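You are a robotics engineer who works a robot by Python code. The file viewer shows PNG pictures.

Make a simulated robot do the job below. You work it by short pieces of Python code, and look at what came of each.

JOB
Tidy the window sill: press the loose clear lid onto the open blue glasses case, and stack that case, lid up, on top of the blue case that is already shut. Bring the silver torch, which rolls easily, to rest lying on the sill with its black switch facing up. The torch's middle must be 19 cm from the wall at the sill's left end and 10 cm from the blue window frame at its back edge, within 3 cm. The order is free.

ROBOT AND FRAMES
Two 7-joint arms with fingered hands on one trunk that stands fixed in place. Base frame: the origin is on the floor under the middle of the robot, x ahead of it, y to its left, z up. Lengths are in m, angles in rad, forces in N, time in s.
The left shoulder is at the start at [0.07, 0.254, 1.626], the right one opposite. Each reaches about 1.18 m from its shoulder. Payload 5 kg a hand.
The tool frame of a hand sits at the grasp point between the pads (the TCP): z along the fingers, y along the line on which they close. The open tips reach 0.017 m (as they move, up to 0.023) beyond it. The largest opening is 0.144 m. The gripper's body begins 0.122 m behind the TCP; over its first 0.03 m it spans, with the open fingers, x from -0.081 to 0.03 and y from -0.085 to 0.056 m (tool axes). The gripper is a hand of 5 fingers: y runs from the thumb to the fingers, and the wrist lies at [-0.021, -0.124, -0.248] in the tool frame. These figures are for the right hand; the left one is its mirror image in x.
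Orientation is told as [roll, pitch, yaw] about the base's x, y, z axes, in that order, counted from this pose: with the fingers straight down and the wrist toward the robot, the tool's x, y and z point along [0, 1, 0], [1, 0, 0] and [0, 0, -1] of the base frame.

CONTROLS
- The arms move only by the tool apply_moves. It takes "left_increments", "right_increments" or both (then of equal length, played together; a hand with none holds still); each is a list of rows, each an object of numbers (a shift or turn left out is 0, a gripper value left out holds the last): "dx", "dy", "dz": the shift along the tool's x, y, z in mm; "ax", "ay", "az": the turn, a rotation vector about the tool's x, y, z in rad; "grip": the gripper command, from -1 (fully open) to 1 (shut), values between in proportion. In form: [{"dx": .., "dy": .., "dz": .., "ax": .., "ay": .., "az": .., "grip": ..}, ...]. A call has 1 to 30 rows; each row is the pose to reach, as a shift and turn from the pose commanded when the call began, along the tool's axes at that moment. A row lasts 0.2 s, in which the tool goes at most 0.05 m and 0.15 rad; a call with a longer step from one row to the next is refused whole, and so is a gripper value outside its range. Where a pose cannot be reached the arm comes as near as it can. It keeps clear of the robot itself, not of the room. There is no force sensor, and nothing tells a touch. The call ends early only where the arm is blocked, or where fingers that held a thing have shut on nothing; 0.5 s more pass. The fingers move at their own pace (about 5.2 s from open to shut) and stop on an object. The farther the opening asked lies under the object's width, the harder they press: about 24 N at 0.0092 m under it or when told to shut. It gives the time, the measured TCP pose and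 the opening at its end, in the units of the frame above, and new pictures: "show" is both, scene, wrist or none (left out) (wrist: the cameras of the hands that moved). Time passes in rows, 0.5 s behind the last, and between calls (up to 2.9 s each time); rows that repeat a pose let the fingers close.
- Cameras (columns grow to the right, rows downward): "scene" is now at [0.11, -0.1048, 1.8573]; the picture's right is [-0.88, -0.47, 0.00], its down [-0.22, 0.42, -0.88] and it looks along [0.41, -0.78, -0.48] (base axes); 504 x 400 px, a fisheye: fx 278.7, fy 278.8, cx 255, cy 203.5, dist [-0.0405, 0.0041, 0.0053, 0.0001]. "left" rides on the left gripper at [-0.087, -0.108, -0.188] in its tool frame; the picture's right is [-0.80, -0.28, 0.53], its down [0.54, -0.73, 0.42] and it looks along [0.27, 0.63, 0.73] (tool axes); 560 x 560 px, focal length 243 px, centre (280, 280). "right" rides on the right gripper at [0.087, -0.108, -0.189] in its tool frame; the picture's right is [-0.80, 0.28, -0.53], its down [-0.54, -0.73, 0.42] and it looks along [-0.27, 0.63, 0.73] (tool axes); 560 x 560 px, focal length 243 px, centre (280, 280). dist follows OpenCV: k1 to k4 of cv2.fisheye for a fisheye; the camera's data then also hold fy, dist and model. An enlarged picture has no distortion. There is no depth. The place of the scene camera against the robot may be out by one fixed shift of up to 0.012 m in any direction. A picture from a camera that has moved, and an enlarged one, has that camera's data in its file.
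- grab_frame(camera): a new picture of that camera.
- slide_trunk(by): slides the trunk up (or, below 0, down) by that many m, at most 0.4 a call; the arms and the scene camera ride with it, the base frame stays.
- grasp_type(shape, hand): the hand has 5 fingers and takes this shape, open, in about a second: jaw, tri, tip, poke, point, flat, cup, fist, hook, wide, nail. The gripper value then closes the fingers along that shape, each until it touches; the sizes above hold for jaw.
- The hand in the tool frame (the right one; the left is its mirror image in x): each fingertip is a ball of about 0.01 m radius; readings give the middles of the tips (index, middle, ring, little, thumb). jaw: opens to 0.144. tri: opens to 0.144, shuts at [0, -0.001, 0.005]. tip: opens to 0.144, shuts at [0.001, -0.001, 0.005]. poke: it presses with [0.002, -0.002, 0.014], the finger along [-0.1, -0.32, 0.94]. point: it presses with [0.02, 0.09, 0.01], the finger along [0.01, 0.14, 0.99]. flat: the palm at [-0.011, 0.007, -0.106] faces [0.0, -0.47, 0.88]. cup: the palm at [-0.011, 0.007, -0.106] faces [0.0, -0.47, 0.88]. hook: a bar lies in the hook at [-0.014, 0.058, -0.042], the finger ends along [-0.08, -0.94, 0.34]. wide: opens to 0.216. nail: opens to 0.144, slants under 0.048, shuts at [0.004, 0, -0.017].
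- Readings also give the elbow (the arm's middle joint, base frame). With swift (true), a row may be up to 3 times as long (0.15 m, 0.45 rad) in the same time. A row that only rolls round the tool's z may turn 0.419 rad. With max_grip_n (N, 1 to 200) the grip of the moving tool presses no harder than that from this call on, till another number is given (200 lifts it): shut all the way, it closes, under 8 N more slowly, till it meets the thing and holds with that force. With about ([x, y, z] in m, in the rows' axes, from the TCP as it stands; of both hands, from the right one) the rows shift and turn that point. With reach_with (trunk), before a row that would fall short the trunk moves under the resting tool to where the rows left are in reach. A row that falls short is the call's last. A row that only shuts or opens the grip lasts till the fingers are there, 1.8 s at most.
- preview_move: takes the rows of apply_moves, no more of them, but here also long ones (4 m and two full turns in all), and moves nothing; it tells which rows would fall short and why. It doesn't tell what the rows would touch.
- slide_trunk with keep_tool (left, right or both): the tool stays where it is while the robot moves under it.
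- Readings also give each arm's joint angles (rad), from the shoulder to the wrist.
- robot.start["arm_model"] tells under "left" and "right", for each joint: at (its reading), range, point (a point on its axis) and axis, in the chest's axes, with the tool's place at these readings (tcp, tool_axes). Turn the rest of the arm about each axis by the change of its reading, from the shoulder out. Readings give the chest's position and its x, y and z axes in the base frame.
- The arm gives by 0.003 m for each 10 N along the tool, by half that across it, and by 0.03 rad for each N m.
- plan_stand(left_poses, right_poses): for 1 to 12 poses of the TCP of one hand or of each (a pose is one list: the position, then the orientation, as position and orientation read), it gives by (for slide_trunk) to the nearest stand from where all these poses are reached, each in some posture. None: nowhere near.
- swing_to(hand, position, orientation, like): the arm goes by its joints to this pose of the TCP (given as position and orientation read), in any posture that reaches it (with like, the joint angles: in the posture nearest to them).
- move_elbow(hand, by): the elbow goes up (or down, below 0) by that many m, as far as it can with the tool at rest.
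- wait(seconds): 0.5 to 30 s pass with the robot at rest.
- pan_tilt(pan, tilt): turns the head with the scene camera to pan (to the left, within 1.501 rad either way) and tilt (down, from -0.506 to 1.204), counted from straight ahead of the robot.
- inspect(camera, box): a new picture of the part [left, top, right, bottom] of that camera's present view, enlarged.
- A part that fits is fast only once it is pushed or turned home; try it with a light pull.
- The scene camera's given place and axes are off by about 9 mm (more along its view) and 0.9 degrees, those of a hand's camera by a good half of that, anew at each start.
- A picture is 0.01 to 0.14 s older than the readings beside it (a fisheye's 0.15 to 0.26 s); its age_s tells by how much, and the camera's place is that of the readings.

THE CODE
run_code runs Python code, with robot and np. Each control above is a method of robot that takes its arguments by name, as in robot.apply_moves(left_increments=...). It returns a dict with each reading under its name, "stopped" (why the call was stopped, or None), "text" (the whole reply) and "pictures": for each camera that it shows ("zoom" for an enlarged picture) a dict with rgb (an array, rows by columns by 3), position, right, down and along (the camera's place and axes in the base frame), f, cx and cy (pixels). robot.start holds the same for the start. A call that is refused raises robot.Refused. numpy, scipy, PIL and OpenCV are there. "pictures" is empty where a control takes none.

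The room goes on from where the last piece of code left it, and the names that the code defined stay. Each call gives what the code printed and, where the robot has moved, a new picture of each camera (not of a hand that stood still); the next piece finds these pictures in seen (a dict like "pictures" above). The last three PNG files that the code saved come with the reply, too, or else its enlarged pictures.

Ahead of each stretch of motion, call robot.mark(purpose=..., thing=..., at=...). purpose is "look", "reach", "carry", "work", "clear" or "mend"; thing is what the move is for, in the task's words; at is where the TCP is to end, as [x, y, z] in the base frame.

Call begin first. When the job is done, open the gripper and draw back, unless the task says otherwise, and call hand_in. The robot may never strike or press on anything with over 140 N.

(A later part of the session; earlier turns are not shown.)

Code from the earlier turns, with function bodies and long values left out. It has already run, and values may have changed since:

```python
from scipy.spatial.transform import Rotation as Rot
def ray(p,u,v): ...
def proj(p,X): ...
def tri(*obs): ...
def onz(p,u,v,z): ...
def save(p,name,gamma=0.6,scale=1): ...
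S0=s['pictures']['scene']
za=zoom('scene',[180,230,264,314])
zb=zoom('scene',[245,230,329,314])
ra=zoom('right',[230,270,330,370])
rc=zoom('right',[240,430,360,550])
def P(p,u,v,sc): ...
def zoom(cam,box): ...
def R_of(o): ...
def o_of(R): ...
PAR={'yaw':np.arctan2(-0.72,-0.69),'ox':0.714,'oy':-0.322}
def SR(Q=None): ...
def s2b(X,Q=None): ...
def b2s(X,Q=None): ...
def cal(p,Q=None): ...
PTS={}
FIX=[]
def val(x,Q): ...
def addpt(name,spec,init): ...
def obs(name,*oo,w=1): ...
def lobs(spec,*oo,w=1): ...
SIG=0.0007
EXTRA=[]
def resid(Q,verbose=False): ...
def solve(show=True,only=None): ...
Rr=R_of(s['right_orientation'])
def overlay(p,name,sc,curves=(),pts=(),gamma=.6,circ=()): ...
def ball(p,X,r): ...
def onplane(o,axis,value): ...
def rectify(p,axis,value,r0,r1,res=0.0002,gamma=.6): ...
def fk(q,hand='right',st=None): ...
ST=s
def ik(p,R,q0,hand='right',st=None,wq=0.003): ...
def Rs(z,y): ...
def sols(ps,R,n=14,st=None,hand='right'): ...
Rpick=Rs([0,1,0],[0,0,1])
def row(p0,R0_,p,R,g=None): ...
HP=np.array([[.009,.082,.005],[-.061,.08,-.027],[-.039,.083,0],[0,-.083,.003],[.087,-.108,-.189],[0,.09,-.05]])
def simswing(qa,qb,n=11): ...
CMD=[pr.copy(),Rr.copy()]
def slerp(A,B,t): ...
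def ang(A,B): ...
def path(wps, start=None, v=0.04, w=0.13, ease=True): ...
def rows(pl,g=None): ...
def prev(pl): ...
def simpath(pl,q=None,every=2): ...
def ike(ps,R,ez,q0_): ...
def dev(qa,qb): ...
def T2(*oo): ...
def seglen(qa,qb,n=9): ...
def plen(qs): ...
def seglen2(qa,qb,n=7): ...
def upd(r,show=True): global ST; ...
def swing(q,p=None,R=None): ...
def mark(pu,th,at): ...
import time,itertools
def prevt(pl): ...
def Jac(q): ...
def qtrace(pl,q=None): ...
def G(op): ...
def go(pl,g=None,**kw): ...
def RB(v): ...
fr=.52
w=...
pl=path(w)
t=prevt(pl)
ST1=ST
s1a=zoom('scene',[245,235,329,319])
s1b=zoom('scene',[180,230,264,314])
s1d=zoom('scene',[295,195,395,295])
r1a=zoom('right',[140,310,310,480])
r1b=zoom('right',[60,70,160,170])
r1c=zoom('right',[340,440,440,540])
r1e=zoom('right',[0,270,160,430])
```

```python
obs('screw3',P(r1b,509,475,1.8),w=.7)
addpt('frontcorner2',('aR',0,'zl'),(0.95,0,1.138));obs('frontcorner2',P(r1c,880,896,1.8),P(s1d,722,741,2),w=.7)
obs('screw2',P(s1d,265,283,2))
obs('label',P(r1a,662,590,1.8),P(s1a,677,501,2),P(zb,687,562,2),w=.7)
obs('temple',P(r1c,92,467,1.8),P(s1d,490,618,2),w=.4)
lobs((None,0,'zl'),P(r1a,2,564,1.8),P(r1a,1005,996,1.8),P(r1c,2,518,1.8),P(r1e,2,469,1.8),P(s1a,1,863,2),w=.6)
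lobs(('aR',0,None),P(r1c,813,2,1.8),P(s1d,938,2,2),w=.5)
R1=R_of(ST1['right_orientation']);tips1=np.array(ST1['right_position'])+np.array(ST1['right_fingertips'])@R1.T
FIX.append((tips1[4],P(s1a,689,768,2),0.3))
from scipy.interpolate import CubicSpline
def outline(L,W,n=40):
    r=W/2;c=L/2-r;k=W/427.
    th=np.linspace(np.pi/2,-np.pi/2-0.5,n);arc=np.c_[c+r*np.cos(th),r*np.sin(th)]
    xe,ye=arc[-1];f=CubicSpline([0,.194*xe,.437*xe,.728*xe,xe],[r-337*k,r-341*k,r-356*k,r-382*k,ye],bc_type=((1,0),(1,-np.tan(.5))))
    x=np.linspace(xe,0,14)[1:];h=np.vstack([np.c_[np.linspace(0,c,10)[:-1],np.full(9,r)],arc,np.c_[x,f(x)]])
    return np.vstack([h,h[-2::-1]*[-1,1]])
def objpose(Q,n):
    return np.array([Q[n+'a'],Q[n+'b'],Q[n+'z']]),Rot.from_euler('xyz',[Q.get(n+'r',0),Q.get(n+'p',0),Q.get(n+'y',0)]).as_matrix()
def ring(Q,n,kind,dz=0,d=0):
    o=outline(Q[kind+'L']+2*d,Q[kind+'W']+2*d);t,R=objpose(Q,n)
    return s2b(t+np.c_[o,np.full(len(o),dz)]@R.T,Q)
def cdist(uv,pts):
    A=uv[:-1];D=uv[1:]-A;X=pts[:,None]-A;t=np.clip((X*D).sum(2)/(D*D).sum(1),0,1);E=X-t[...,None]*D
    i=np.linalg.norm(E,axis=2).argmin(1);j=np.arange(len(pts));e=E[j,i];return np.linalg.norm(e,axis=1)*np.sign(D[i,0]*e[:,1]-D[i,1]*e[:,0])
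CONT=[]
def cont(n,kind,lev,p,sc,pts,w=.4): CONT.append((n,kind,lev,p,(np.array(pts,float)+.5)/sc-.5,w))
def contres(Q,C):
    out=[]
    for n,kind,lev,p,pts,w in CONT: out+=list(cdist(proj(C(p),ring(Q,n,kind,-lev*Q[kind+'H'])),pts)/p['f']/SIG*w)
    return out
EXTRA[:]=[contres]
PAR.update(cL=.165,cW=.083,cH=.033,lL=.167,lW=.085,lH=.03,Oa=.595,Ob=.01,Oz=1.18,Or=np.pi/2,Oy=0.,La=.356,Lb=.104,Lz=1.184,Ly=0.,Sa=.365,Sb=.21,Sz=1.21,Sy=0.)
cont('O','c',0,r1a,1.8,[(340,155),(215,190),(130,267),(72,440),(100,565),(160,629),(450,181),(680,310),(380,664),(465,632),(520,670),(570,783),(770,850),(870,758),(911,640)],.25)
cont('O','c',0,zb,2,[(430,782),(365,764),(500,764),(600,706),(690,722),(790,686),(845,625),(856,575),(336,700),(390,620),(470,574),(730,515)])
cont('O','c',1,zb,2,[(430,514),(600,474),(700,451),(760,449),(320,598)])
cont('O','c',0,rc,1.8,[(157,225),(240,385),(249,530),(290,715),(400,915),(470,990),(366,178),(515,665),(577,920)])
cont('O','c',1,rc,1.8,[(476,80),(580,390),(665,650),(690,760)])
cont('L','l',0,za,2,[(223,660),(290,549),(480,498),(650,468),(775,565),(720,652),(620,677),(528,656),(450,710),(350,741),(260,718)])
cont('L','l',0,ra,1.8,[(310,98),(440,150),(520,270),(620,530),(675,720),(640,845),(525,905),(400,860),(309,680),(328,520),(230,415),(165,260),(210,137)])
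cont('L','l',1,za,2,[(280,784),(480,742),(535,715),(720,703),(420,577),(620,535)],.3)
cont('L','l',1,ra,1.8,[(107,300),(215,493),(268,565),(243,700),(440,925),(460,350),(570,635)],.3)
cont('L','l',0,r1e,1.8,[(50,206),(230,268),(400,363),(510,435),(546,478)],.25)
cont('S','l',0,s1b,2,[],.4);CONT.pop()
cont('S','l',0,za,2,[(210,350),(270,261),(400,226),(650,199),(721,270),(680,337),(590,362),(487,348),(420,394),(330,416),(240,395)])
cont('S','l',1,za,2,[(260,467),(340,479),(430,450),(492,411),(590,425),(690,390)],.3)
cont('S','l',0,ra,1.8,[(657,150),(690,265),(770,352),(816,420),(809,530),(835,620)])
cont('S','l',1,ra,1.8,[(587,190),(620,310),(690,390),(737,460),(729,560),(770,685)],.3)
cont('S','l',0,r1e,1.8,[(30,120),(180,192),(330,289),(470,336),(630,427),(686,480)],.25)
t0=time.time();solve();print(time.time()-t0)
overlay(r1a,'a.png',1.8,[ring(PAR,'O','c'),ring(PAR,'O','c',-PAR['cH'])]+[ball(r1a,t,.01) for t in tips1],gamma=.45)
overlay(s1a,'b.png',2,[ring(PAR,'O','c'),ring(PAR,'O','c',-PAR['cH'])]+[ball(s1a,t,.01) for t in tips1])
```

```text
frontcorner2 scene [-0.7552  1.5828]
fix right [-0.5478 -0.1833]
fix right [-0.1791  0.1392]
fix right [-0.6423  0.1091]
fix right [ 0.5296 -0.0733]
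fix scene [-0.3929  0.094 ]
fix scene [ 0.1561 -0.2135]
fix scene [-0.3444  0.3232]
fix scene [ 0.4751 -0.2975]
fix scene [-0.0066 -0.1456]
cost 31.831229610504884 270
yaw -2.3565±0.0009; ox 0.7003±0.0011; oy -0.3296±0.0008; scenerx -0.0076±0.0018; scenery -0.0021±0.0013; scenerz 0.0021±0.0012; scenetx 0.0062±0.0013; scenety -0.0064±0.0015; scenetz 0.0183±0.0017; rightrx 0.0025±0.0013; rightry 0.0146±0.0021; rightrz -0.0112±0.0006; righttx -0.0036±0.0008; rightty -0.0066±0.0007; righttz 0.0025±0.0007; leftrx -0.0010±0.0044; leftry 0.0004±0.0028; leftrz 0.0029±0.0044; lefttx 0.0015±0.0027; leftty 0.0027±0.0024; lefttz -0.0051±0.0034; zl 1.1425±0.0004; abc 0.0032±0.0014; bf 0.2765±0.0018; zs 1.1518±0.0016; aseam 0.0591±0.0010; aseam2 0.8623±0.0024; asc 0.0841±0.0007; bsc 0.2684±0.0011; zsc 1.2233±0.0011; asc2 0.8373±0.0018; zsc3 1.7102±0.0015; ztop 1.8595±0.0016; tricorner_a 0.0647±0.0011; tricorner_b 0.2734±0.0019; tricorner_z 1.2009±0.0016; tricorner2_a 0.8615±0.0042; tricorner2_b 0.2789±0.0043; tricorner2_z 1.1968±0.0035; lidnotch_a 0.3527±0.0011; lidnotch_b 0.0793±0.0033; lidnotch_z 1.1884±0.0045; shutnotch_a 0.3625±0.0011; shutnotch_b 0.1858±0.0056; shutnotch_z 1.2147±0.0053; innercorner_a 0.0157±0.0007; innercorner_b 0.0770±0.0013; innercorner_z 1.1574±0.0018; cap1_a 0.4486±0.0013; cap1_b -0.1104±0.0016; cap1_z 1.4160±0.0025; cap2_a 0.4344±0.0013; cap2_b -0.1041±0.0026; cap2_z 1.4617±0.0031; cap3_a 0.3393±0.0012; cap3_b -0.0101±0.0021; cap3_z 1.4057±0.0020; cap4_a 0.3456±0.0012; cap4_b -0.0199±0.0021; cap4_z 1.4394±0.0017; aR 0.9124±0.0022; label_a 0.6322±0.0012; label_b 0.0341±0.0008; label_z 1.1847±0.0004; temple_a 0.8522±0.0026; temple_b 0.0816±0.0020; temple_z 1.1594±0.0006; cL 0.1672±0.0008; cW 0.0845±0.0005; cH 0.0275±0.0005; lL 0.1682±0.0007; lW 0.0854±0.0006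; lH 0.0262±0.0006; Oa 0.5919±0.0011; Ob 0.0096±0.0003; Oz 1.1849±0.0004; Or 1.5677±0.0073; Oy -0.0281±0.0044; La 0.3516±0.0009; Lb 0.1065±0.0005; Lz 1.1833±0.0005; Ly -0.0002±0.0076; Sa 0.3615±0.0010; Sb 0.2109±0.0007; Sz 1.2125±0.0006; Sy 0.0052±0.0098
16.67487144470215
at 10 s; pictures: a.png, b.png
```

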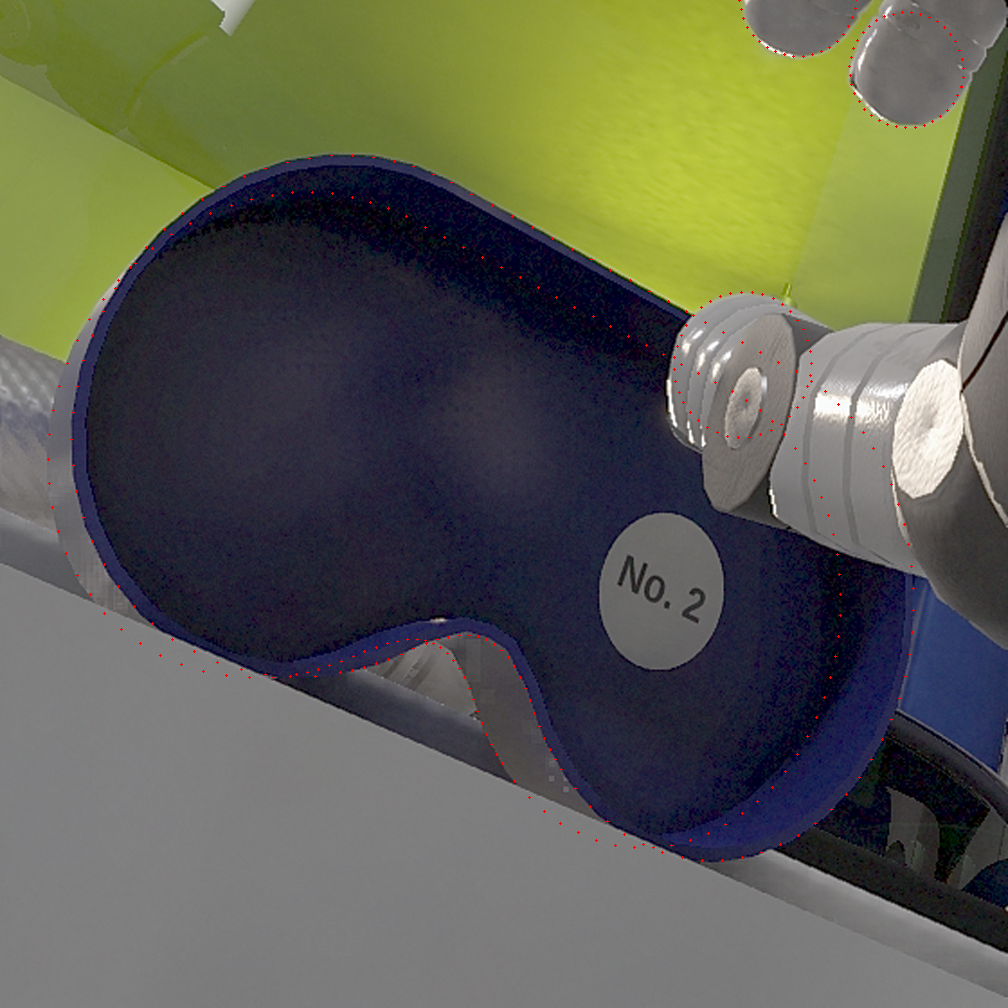

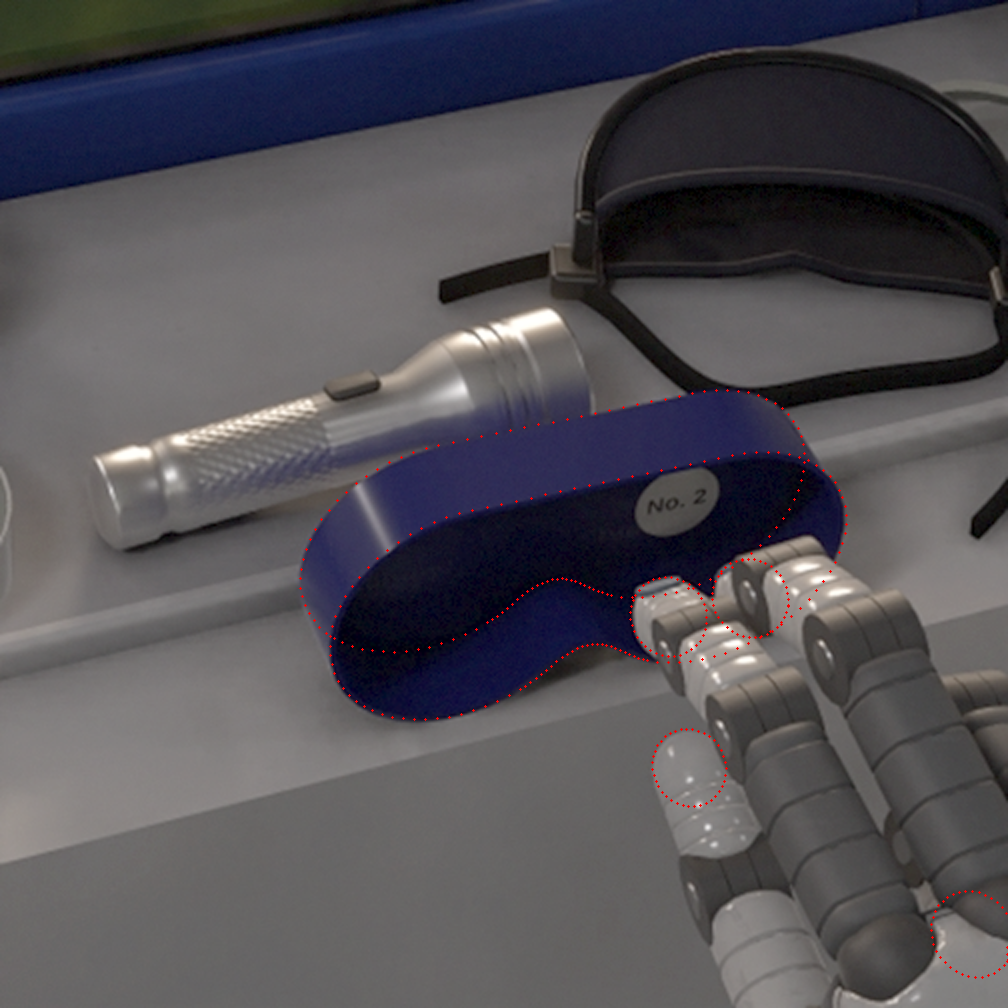

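```python
Rpick=RB([0,0,PAR['Oy']])@Rs([0,1,0],[0,0,1]);Rdown=Rs([0,0,-1],[0,1,0])
gp=[PAR['Oa'],0.0163,1.2267]
mark('reach','open blue glasses case',gp)
upd(robot.move_elbow(hand='right',by=-0.08))
pl=path([(gp,Rpick)],v=.025);print(prevt(pl),len(pl))
```

```text
t 12.6 stopped None tcp [ 0.5849 -0.0712  1.2248] err mm [-1.3598 -2.2527  2.8   ] rot err [ 0.0015 -0.0009 -0.0001] open 0.0386 
 q [-1.061, 0.478, 0.255, 1.868, -2.014, -1.47, 2.623] elbow [ 0.7933 -0.5822  1.3942] chest [0.0047, -0.0036, 1.6244] 
 tips [[0.0118, 0.0299, 0.0063], [-0.0123, 0.0295, 0.0062], [-0.0352, -0.0097, -0.0784], [-0.0508, -0.0116, -0.0891], [0.0003, -0.0305, 0.005]]
every row is in reach 6
at 13 s; pictures: scene, right
```

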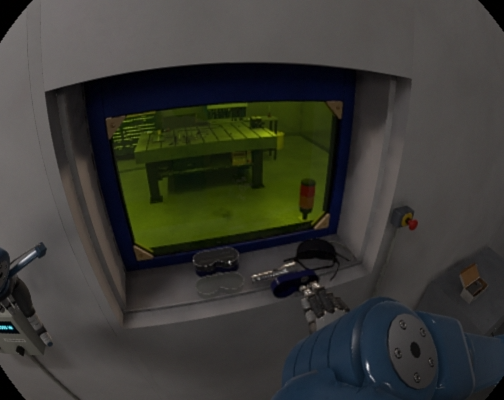

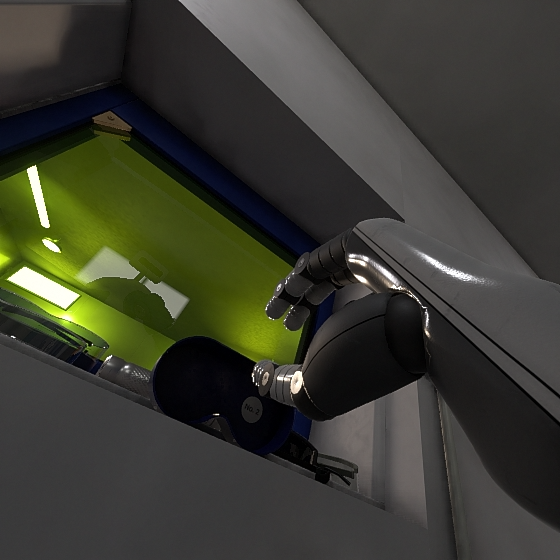

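```python
def sync(rot=False):
    CMD[0]=np.array(ST['right_position'])
    if rot: CMD[1]=R_of(ST['right_orientation'])
def tipsb(st=None):
    st=st or ST;return np.array(st['right_position'])+np.array(st['right_fingertips'])@R_of(st['right_orientation']).T
sync()
pl=path([(gp,Rpick)],v=.025);go(pl,G(.018))
print(b2s(tipsb()))
s2a=zoom('scene',[245,235,329,319]);r2a=zoom('right',[130,240,330,440])
overlay(r2a,'a.png',1.8,[ring(PAR,'O','c'),ring(PAR,'O','c',-PAR['cH'])]+[ball(r2a,t,.01) for t in tipsb()],gamma=.45)
overlay(s2a,'b.png',2,[ring(PAR,'O','c'),ring(PAR,'O','c',-PAR['cH'])]+[ball(s2a,t,.01) for t in tipsb()])
```

```text
t 14.3 stopped None tcp [0.594  0.016  1.2259] err mm [ 2.1077 -0.2653 -0.8   ] rot err [0.0021 0.0018 0.0047] open 0.0169 
 q [-0.953, 0.56, 0.307, 1.777, -1.923, -1.389, 2.623] elbow [ 0.7883 -0.5276  1.3715] chest [0.0039, -0.004, 1.6241] 
 tips [[0.0126, 0.0185, 0.0062], [-0.0122, 0.0197, 0.0055], [-0.0351, -0.01, -0.079], [-0.0519, -0.0122, -0.0879], [-0.0002, -0.0211, 0.0041]]
{"right joints allow a turn about the tool's z of": [0.698, -1.396]}
[[ 0.5816  0.0225  1.2444]
 [ 0.6064  0.0212  1.2456]
 [ 0.6272 -0.0637  1.2157]
 [ 0.6438 -0.073   1.2134]
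 [ 0.5943  0.0202  1.2048]]
at 14 s; pictures: scene, right, a.png, b.png
```

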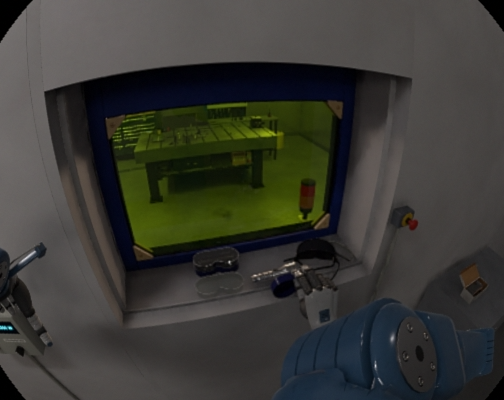

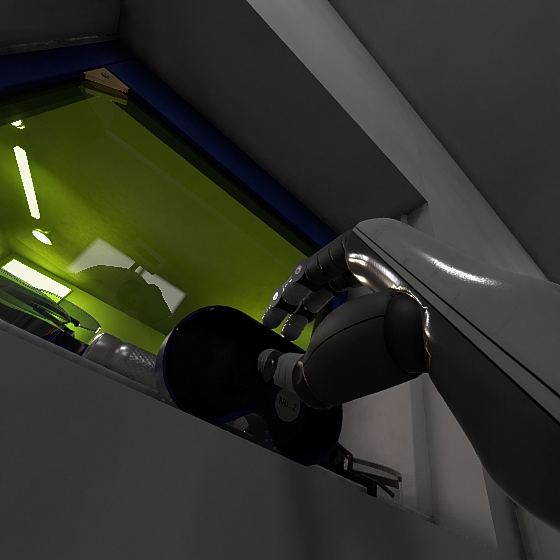

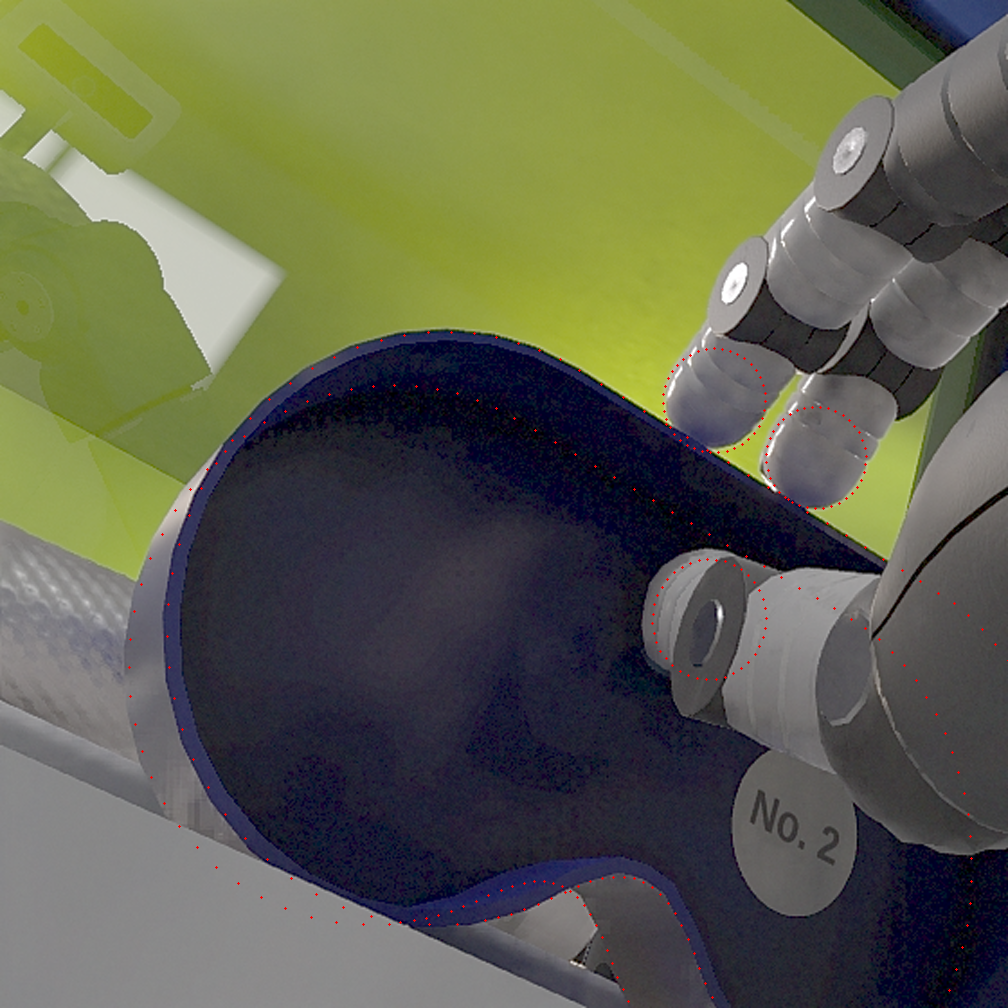

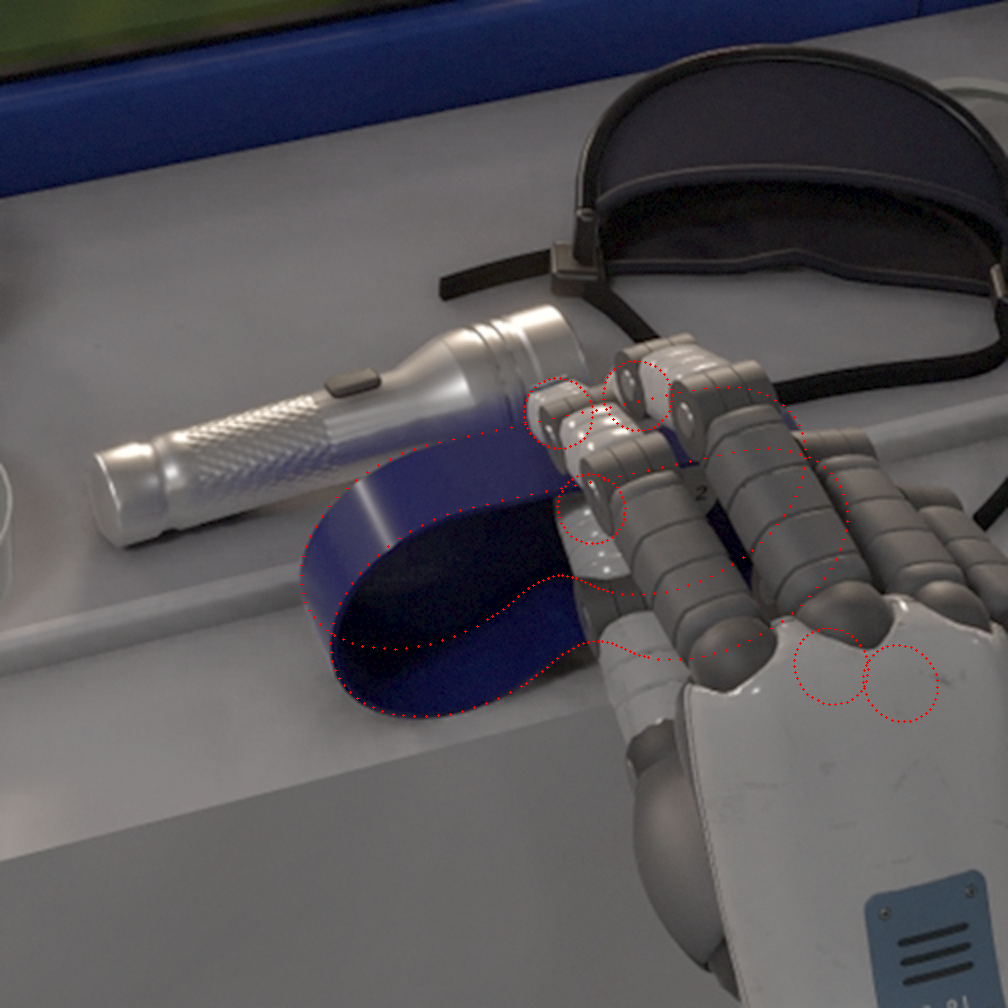

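```python
def hold(n,g,**kw): return go([(CMD[0],CMD[1])]*n,g,**kw)
ST2=ST
hold(1,1.0)
s3a=zoom('scene',[245,235,329,319]);r3a=zoom('right',[140,270,350,480])
overlay(r3a,'a.png',1.8,[ring(PAR,'O','c'),ring(PAR,'O','c',-PAR['cH'])],gamma=.45)
overlay(s3a,'b.png',2,[ring(PAR,'O','c'),ring(PAR,'O','c',-PAR['cH'])])
```

```text
t 15.4 stopped None tcp [0.594  0.0156 1.2257] err mm [ 2.1079 -0.6895 -1.    ] rot err [0.0003 0.0007 0.0029] open 0.0 
 q [-0.953, 0.559, 0.307, 1.777, -1.923, -1.389, 2.621] elbow [ 0.7883 -0.5276  1.3715] chest [0.0037, -0.0037, 1.6241] 
 tips [[0.012, 0.0089, 0.0059], [-0.0129, 0.0102, 0.0046], [-0.0349, -0.0097, -0.0807], [-0.052, -0.0103, -0.0907], [-0.001, -0.0109, 0.0034]]
{"right joints allow a turn about the tool's z of": [0.698, -1.396]}
at 15 s; pictures: scene, right, a.png, b.png
```

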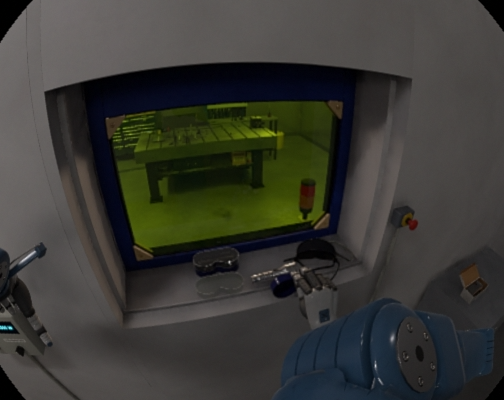

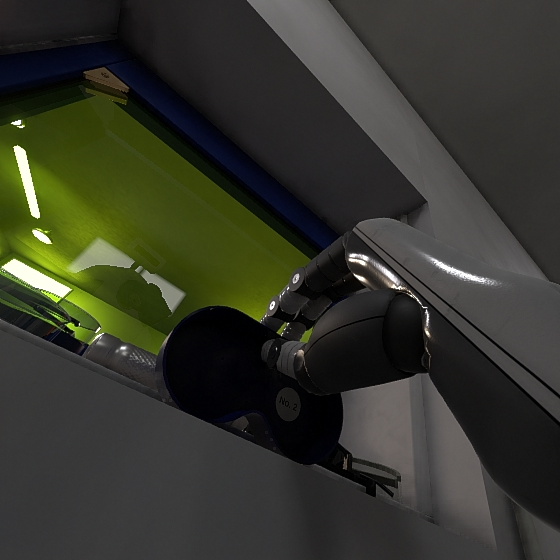

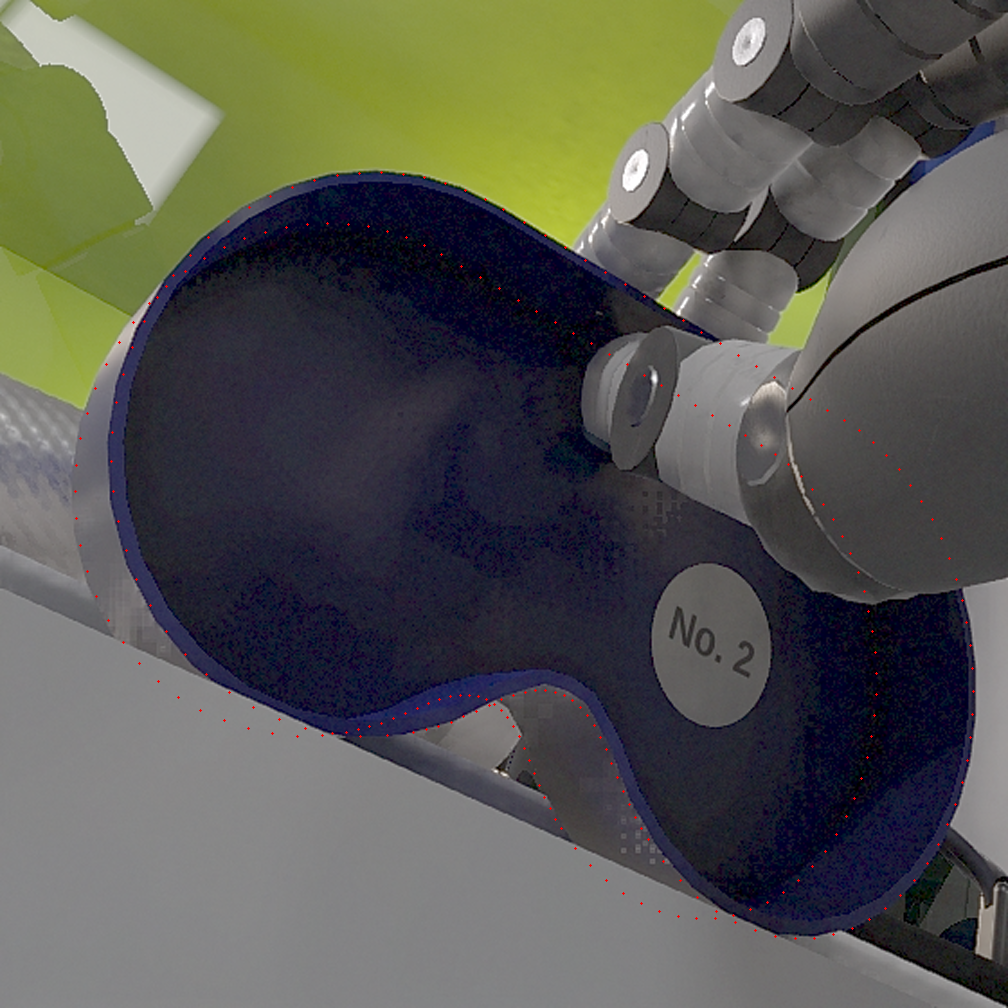

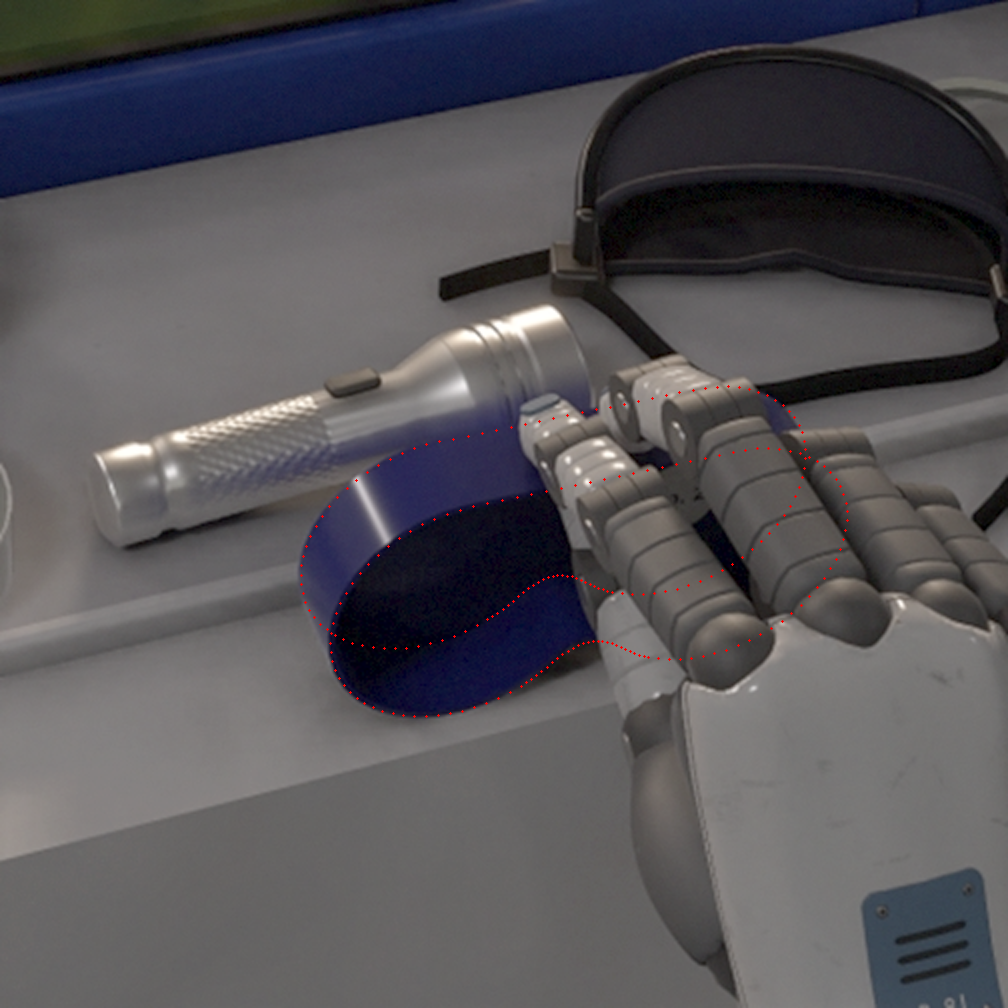

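```python
ST3=ST
mark('carry','open blue glasses case',[.165,.19,1.178])
p=b2s(CMD[0]);go([(s2b(p+[0,0,d]),CMD[1]) for d in (.003,.008,.014)],1.0)
r4a=zoom('right',[140,270,350,480])
def held(n,new,stA,stB):
    t,R=objpose(PAR,n);S_=SR()[0];RA,RB_=R_of(stA['right_orientation']),R_of(stB['right_orientation'])
    D=RB_@RA.T;t2=b2s(np.array(stB['right_position'])+D@(s2b(t)-stA['right_position']));e=Rot.from_matrix(S_.T@D@S_@R).as_euler('xyz')
    return dict(zip([new+k for k in 'abzrpy'],map(float,np.r_[t2,e])))
Q={**PAR,**held('O','H',ST3,ST)}
overlay(r4a,'a.png',1.8,[ring(Q,'H','c'),ring(Q,'H','c',-PAR['cH'])],gamma=.45)
```

```text
t 16.5 stopped None tcp [0.5933 0.0145 1.2387] err mm [ 1.4011 -1.8212 -2.    ] rot err [-0.001   0.0026  0.0029] open 0.0 
 q [-0.976, 0.56, 0.326, 1.813, -1.909, -1.375, 2.606] elbow [ 0.7918 -0.532   1.3773] chest [0.0038, -0.0038, 1.6241] 
 tips [[0.012, 0.0089, 0.0059], [-0.0114, 0.0102, 0.0054], [-0.0364, -0.0084, -0.092], [-0.0523, -0.0082, -0.0996], [-0.0001, -0.0101, 0.005]]
{"right joints allow a turn about the tool's z of": [0.873, -1.396]}
at 16 s; pictures: scene, right, a.png
```

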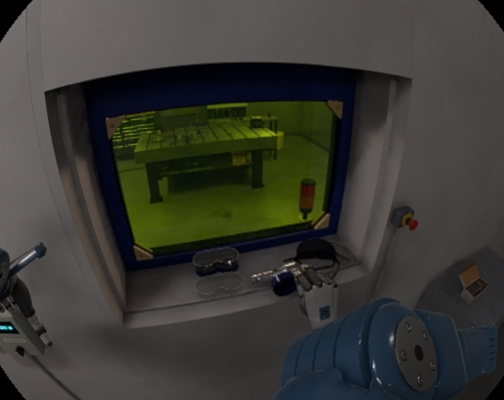

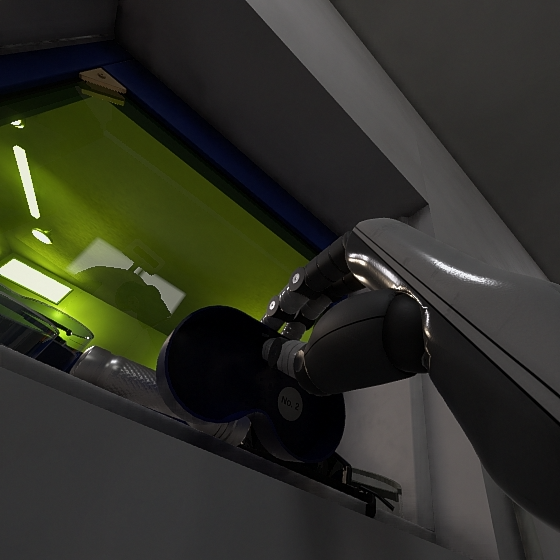

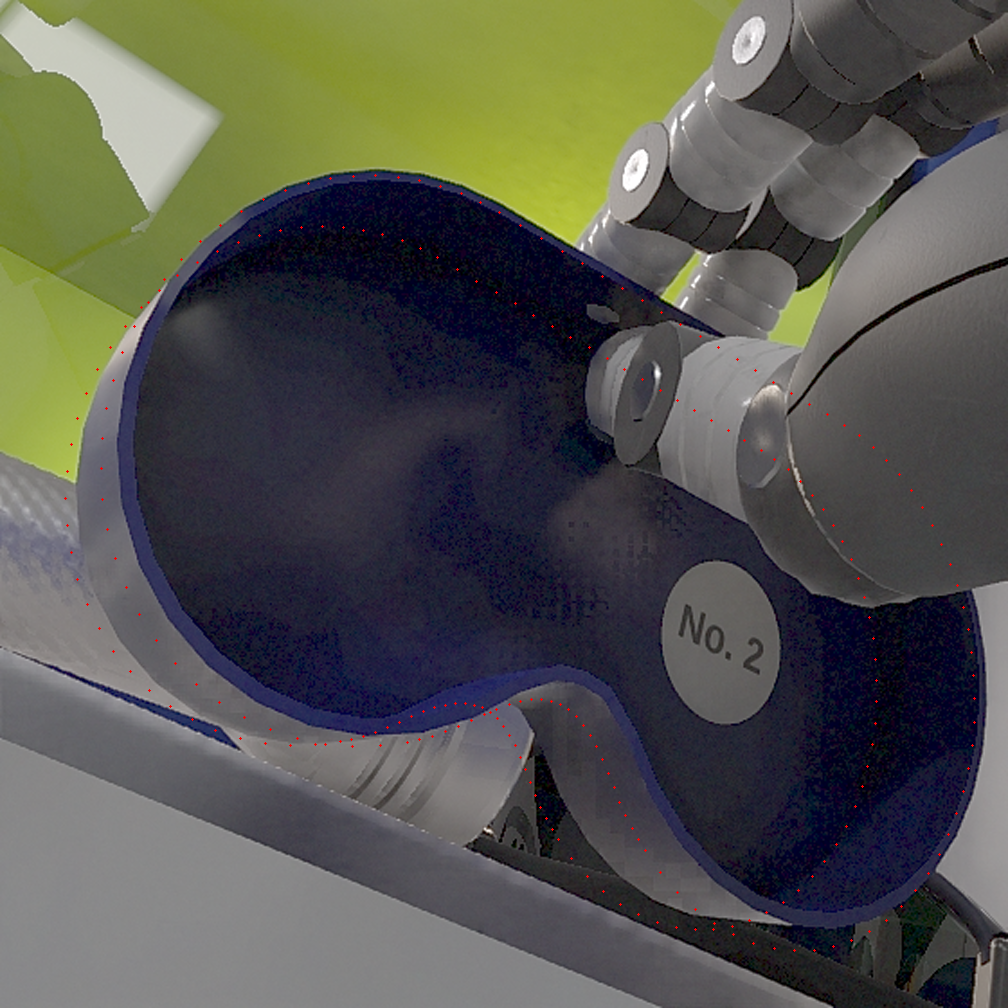

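```python
ST4=ST
def intool(X,st): return (X-np.array(st['right_position']))@R_of(st['right_orientation'])
casept=intool(np.vstack([ring(PAR,'O','c'),ring(PAR,'O','c',-.03)]),ST3)
w=[([.575,.016,1.285],slerp(Rpick,Rdown,.15)),([.39,.10,1.305],slerp(Rpick,Rdown,.7)),([.19,.172,1.255],Rdown),([.168,.177,1.203],Rdown)]
pl=path(w,v=.036,w=.11);t=prevt(pl);print(t,len(pl));simpath(pl)
for p,R in pl:
    X=b2s(p+casept@R.T);print(X.min(0).round(3),X.max(0).round(3),b2s(p+R@HP[4]).round(3))
```

```text
every row is in reach 20
0 [0.59  0.016 1.251] [-1.    0.57  0.35  1.87 -1.86 -1.32  2.57] e0.000 elb [ 0.8  -0.53  1.39] maxb 0.025 minz 1.167
2 [0.575 0.016 1.285] [-1.15  0.58  0.46  2.09 -1.64 -1.14  2.4 ] e0.000 elb [ 0.82 -0.55  1.44] maxb 0.040 minz 1.203
4 [0.546 0.024 1.294] [-1.15  0.53  0.57  2.26 -1.33 -0.9   2.13] e0.000 elb [ 0.82 -0.57  1.44] maxb 0.064 minz 1.218
6 [0.502 0.046 1.3  ] [-1.15  0.66  0.64  2.37 -0.84 -0.92  1.78] e0.000 elb [ 0.83 -0.51  1.45] maxb 0.100 minz 1.232
8 [0.449 0.073 1.304] [-1.14  0.89  0.72  2.41 -0.38 -1.09  1.59] e0.000 elb [ 0.83 -0.41  1.49] maxb 0.138 minz 1.248
10 [0.395 0.098 1.305] [-1.09  1.11  0.78  2.37  0.04 -1.23  1.5 ] e0.000 elb [ 0.81 -0.31  1.52] maxb 0.173 minz 1.263
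12 [0.331 0.123 1.3  ] [-1.02  1.36  0.75  2.26  0.31 -1.3   1.55] e0.000 elb [ 0.76 -0.21  1.56] maxb 0.202 minz 1.270
14 [0.267 0.147 1.288] [-1.03  1.61  0.73  2.12  0.54 -1.26  1.65] e0.000 elb [ 0.69 -0.14  1.62] maxb 0.228 minz 1.268
16 [0.205 0.168 1.265] [-1.1   1.83  0.75  1.93  0.79 -1.15  1.67] e0.000 elb [ 0.61 -0.09  1.67] maxb 0.255 minz 1.258
18 [0.172 0.176 1.216] [-1.15  1.98  0.67  1.82  0.86 -1.02  1.76] e0.000 elb [ 0.55 -0.06  1.68] maxb 0.266 minz 1.211
19 [0.168 0.177 1.203] [-1.15  2.02  0.62  1.8   0.85 -0.99  1.8 ] e0.000 elb [ 0.53 -0.06  1.69] maxb 0.267 minz 1.198
[0.504 0.005 1.166] [0.672 0.042 1.252] [ 0.498 -0.175  1.151]
[ 0.499 -0.002  1.184] [0.667 0.041 1.272] [ 0.492 -0.183  1.187]
[ 0.489 -0.01   1.198] [0.657 0.041 1.288] [ 0.483 -0.191  1.223]
[ 0.477 -0.016  1.203] [0.645 0.043 1.293] [ 0.471 -0.194  1.25 ]
[ 0.46  -0.018  1.208] [0.628 0.048 1.298] [ 0.454 -0.191  1.277]
[ 0.439 -0.016  1.214] [0.607 0.056 1.302] [ 0.434 -0.182  1.304]
[ 0.416 -0.011  1.219] [0.583 0.066 1.305] [ 0.411 -0.168  1.329]
[ 0.39  -0.004  1.225] [0.558 0.078 1.308] [ 0.386 -0.151  1.354]
[0.363 0.005 1.231] [0.531 0.09  1.309] [ 0.359 -0.131  1.378]
[0.336 0.013 1.238] [0.504 0.101 1.311] [ 0.332 -0.109  1.4  ]
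[0.309 0.022 1.245] [0.476 0.111 1.311] [ 0.306 -0.085  1.421]
[0.278 0.032 1.249] [0.445 0.122 1.31 ] [ 0.275 -0.062  1.435]
[0.246 0.042 1.25 ] [0.413 0.133 1.307] [ 0.243 -0.041  1.443]
[0.214 0.053 1.25 ] [0.381 0.143 1.301] [ 0.211 -0.019  1.448]
[0.182 0.064 1.247] [0.349 0.153 1.294] [0.179 0.003 1.451]
[0.15  0.075 1.243] [0.318 0.162 1.284] [0.148 0.026 1.451]
[0.12  0.084 1.237] [0.287 0.17  1.271] [0.118 0.05  1.448]
[0.096 0.091 1.218] [0.263 0.176 1.249] [0.094 0.066 1.431]
[0.086 0.093 1.192] [0.253 0.178 1.223] [0.085 0.068 1.405]
[0.082 0.094 1.179] [0.25  0.179 1.209] [0.081 0.069 1.392]
at 16 s; pictures: scene
```

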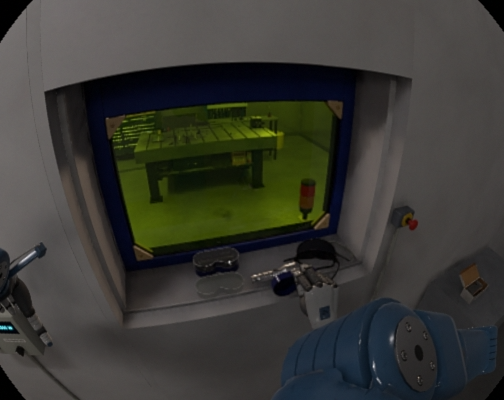

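```python
go(pl,1.0);ST5=ST
Q={**PAR,**held('O','H',ST3,ST)}
def zoomon(cam,X,m=10,mins=None):
    p=robot.grab_frame(camera=cam)['pictures'][cam];p['cam']=cam;uv=proj(cal(p),X);H,W=p['rgb'].shape[:2]
    c=(uv.max(0)+uv.min(0))/2;sz=int(min(max((uv.max(0)-uv.min(0)).max()+2*m,mins or W/6),H))
    l=int(np.clip(c[0]-sz/2,0,W-sz));t=int(np.clip(c[1]-sz/2,0,H-sz));return zoom(cam,[l,t,l+sz,t+sz])
cv_=[ring(Q,'H','c'),ring(Q,'H','c',-PAR['cH'])]
r5a=zoomon('right',np.vstack(cv_));s5a=zoomon('scene',np.vstack(cv_))
overlay(r5a,'a.png',1.8,cv_,gamma=.45);overlay(s5a,'b.png',2,cv_,gamma=.5)
```

```text
t 21.4 stopped None tcp [0.1702 0.1769 1.2018] err mm [ 2.196  -0.1047 -1.2   ] rot err [-0.002  -0.      0.0007] open 0.0 
 q [0.316, 0.941, -0.262, 1.834, 0.422, -1.531, 1.101] elbow [ 0.5678 -0.1525  1.3688] chest [0.0072, -0.0044, 1.6256] 
 tips [[0.013, 0.0082, 0.0059], [-0.0122, 0.0088, 0.0051], [-0.0347, -0.0052, -0.0932], [-0.0518, -0.0079, -0.0998], [-0.0001, -0.0101, 0.005]]
{"right joints allow a turn about the tool's z of": [0.698, -3.84]}
at 21 s; pictures: scene, right, a.png, b.png
```

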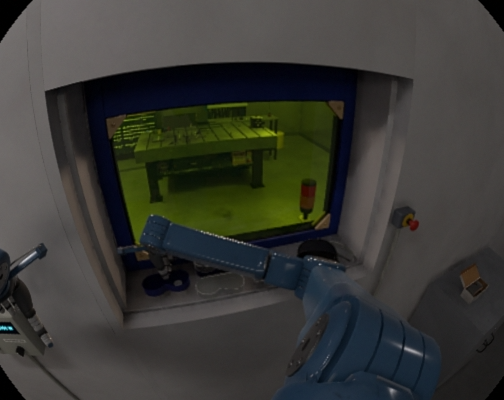

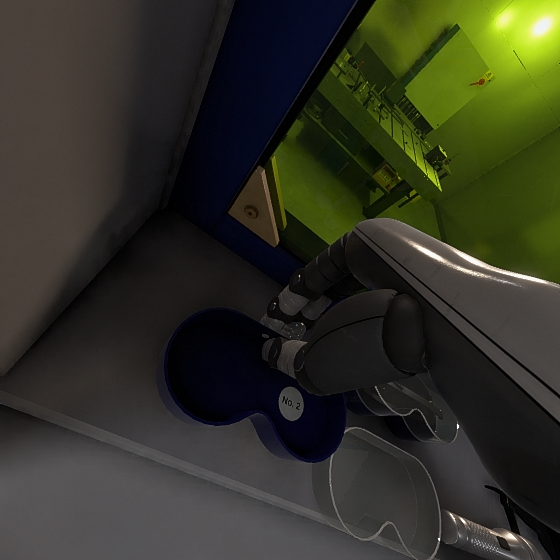

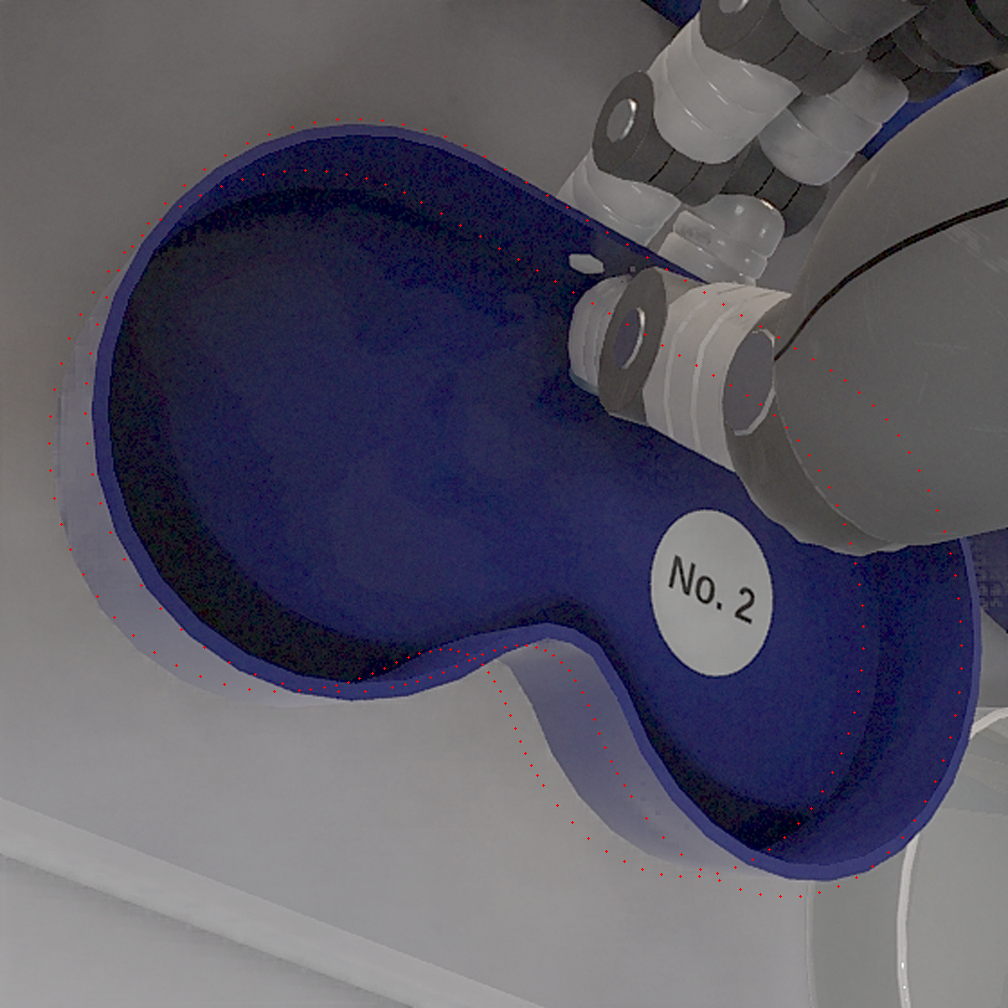

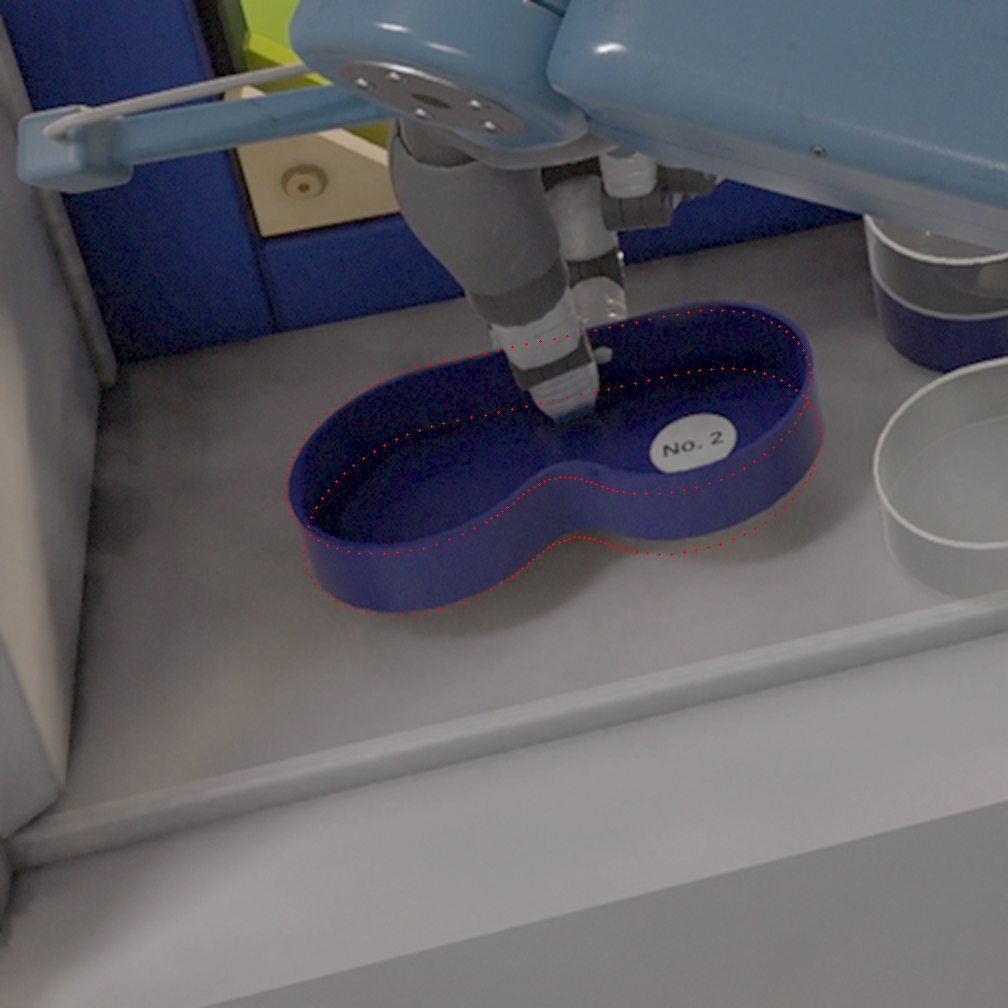

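```python
PAR.update(held('O','H',ST3,ST))
cont('H','c',0,r5a,1.8,[(360,124),(250,147),(150,232),(93,410),(130,560),(220,662),(355,699),(480,664),(545,638),(600,675),(680,812),(815,880),(930,815),(978,660),(530,178)],.25)
cont('H','c',0,s5a,2,[(290,490),(340,406),(470,356),(640,317),(730,303),(813,355),(390,551),(563,471),(690,483)],.3)
cont('H','c',1,s5a,2,[(400,610),(500,583),(580,530),(680,537),(780,490)],.3)
solve(only=['H'+k for k in 'abzrpy'])
r5b=zoom('right',[305,415,450,560]);r5c=zoom('right',[150,150,290,290]);r5d=zoom('right',[345,350,465,470]);r5e=zoom('right',[435,455,540,560])
overlay(r5b,'a.png',1.8,[ring(PAR,'L','l'),ring(PAR,'L','l',-PAR['lH'])]);overlay(r5d,'c.png',1.8,[ring(PAR,'S','l'),ring(PAR,'S','l',-PAR['lH']),ring(PAR,'S','l',-.058)],gamma=.45)
overlay(r5c,'b.png',1.8,pts=[s2b([val(k,PAR) for k in PTS[n]]) for n in ('screw','seam','backcorner','tricorner')],gamma=.45)
```

```text
frontcorner2 scene [-0.7552  1.5828]
fix right [-0.5478 -0.1833]
fix right [-0.1791  0.1392]
fix right [-0.6423  0.1091]
fix right [ 0.5296 -0.0733]
fix scene [-0.3929  0.094 ]
fix scene [ 0.1561 -0.2135]
fix scene [-0.3444  0.3232]
fix scene [ 0.4751 -0.2975]
fix scene [-0.0066 -0.1456]
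cost 36.81331693856998 299
Ha 0.1692±0.0003; Hb 0.1374±0.0002; Hz 1.2101±0.0005; Hr -0.0207±0.0160; Hp -0.0186±0.0083; Hy 0.0420±0.0045
at 21 s; pictures: a.png, c.png, b.png
```

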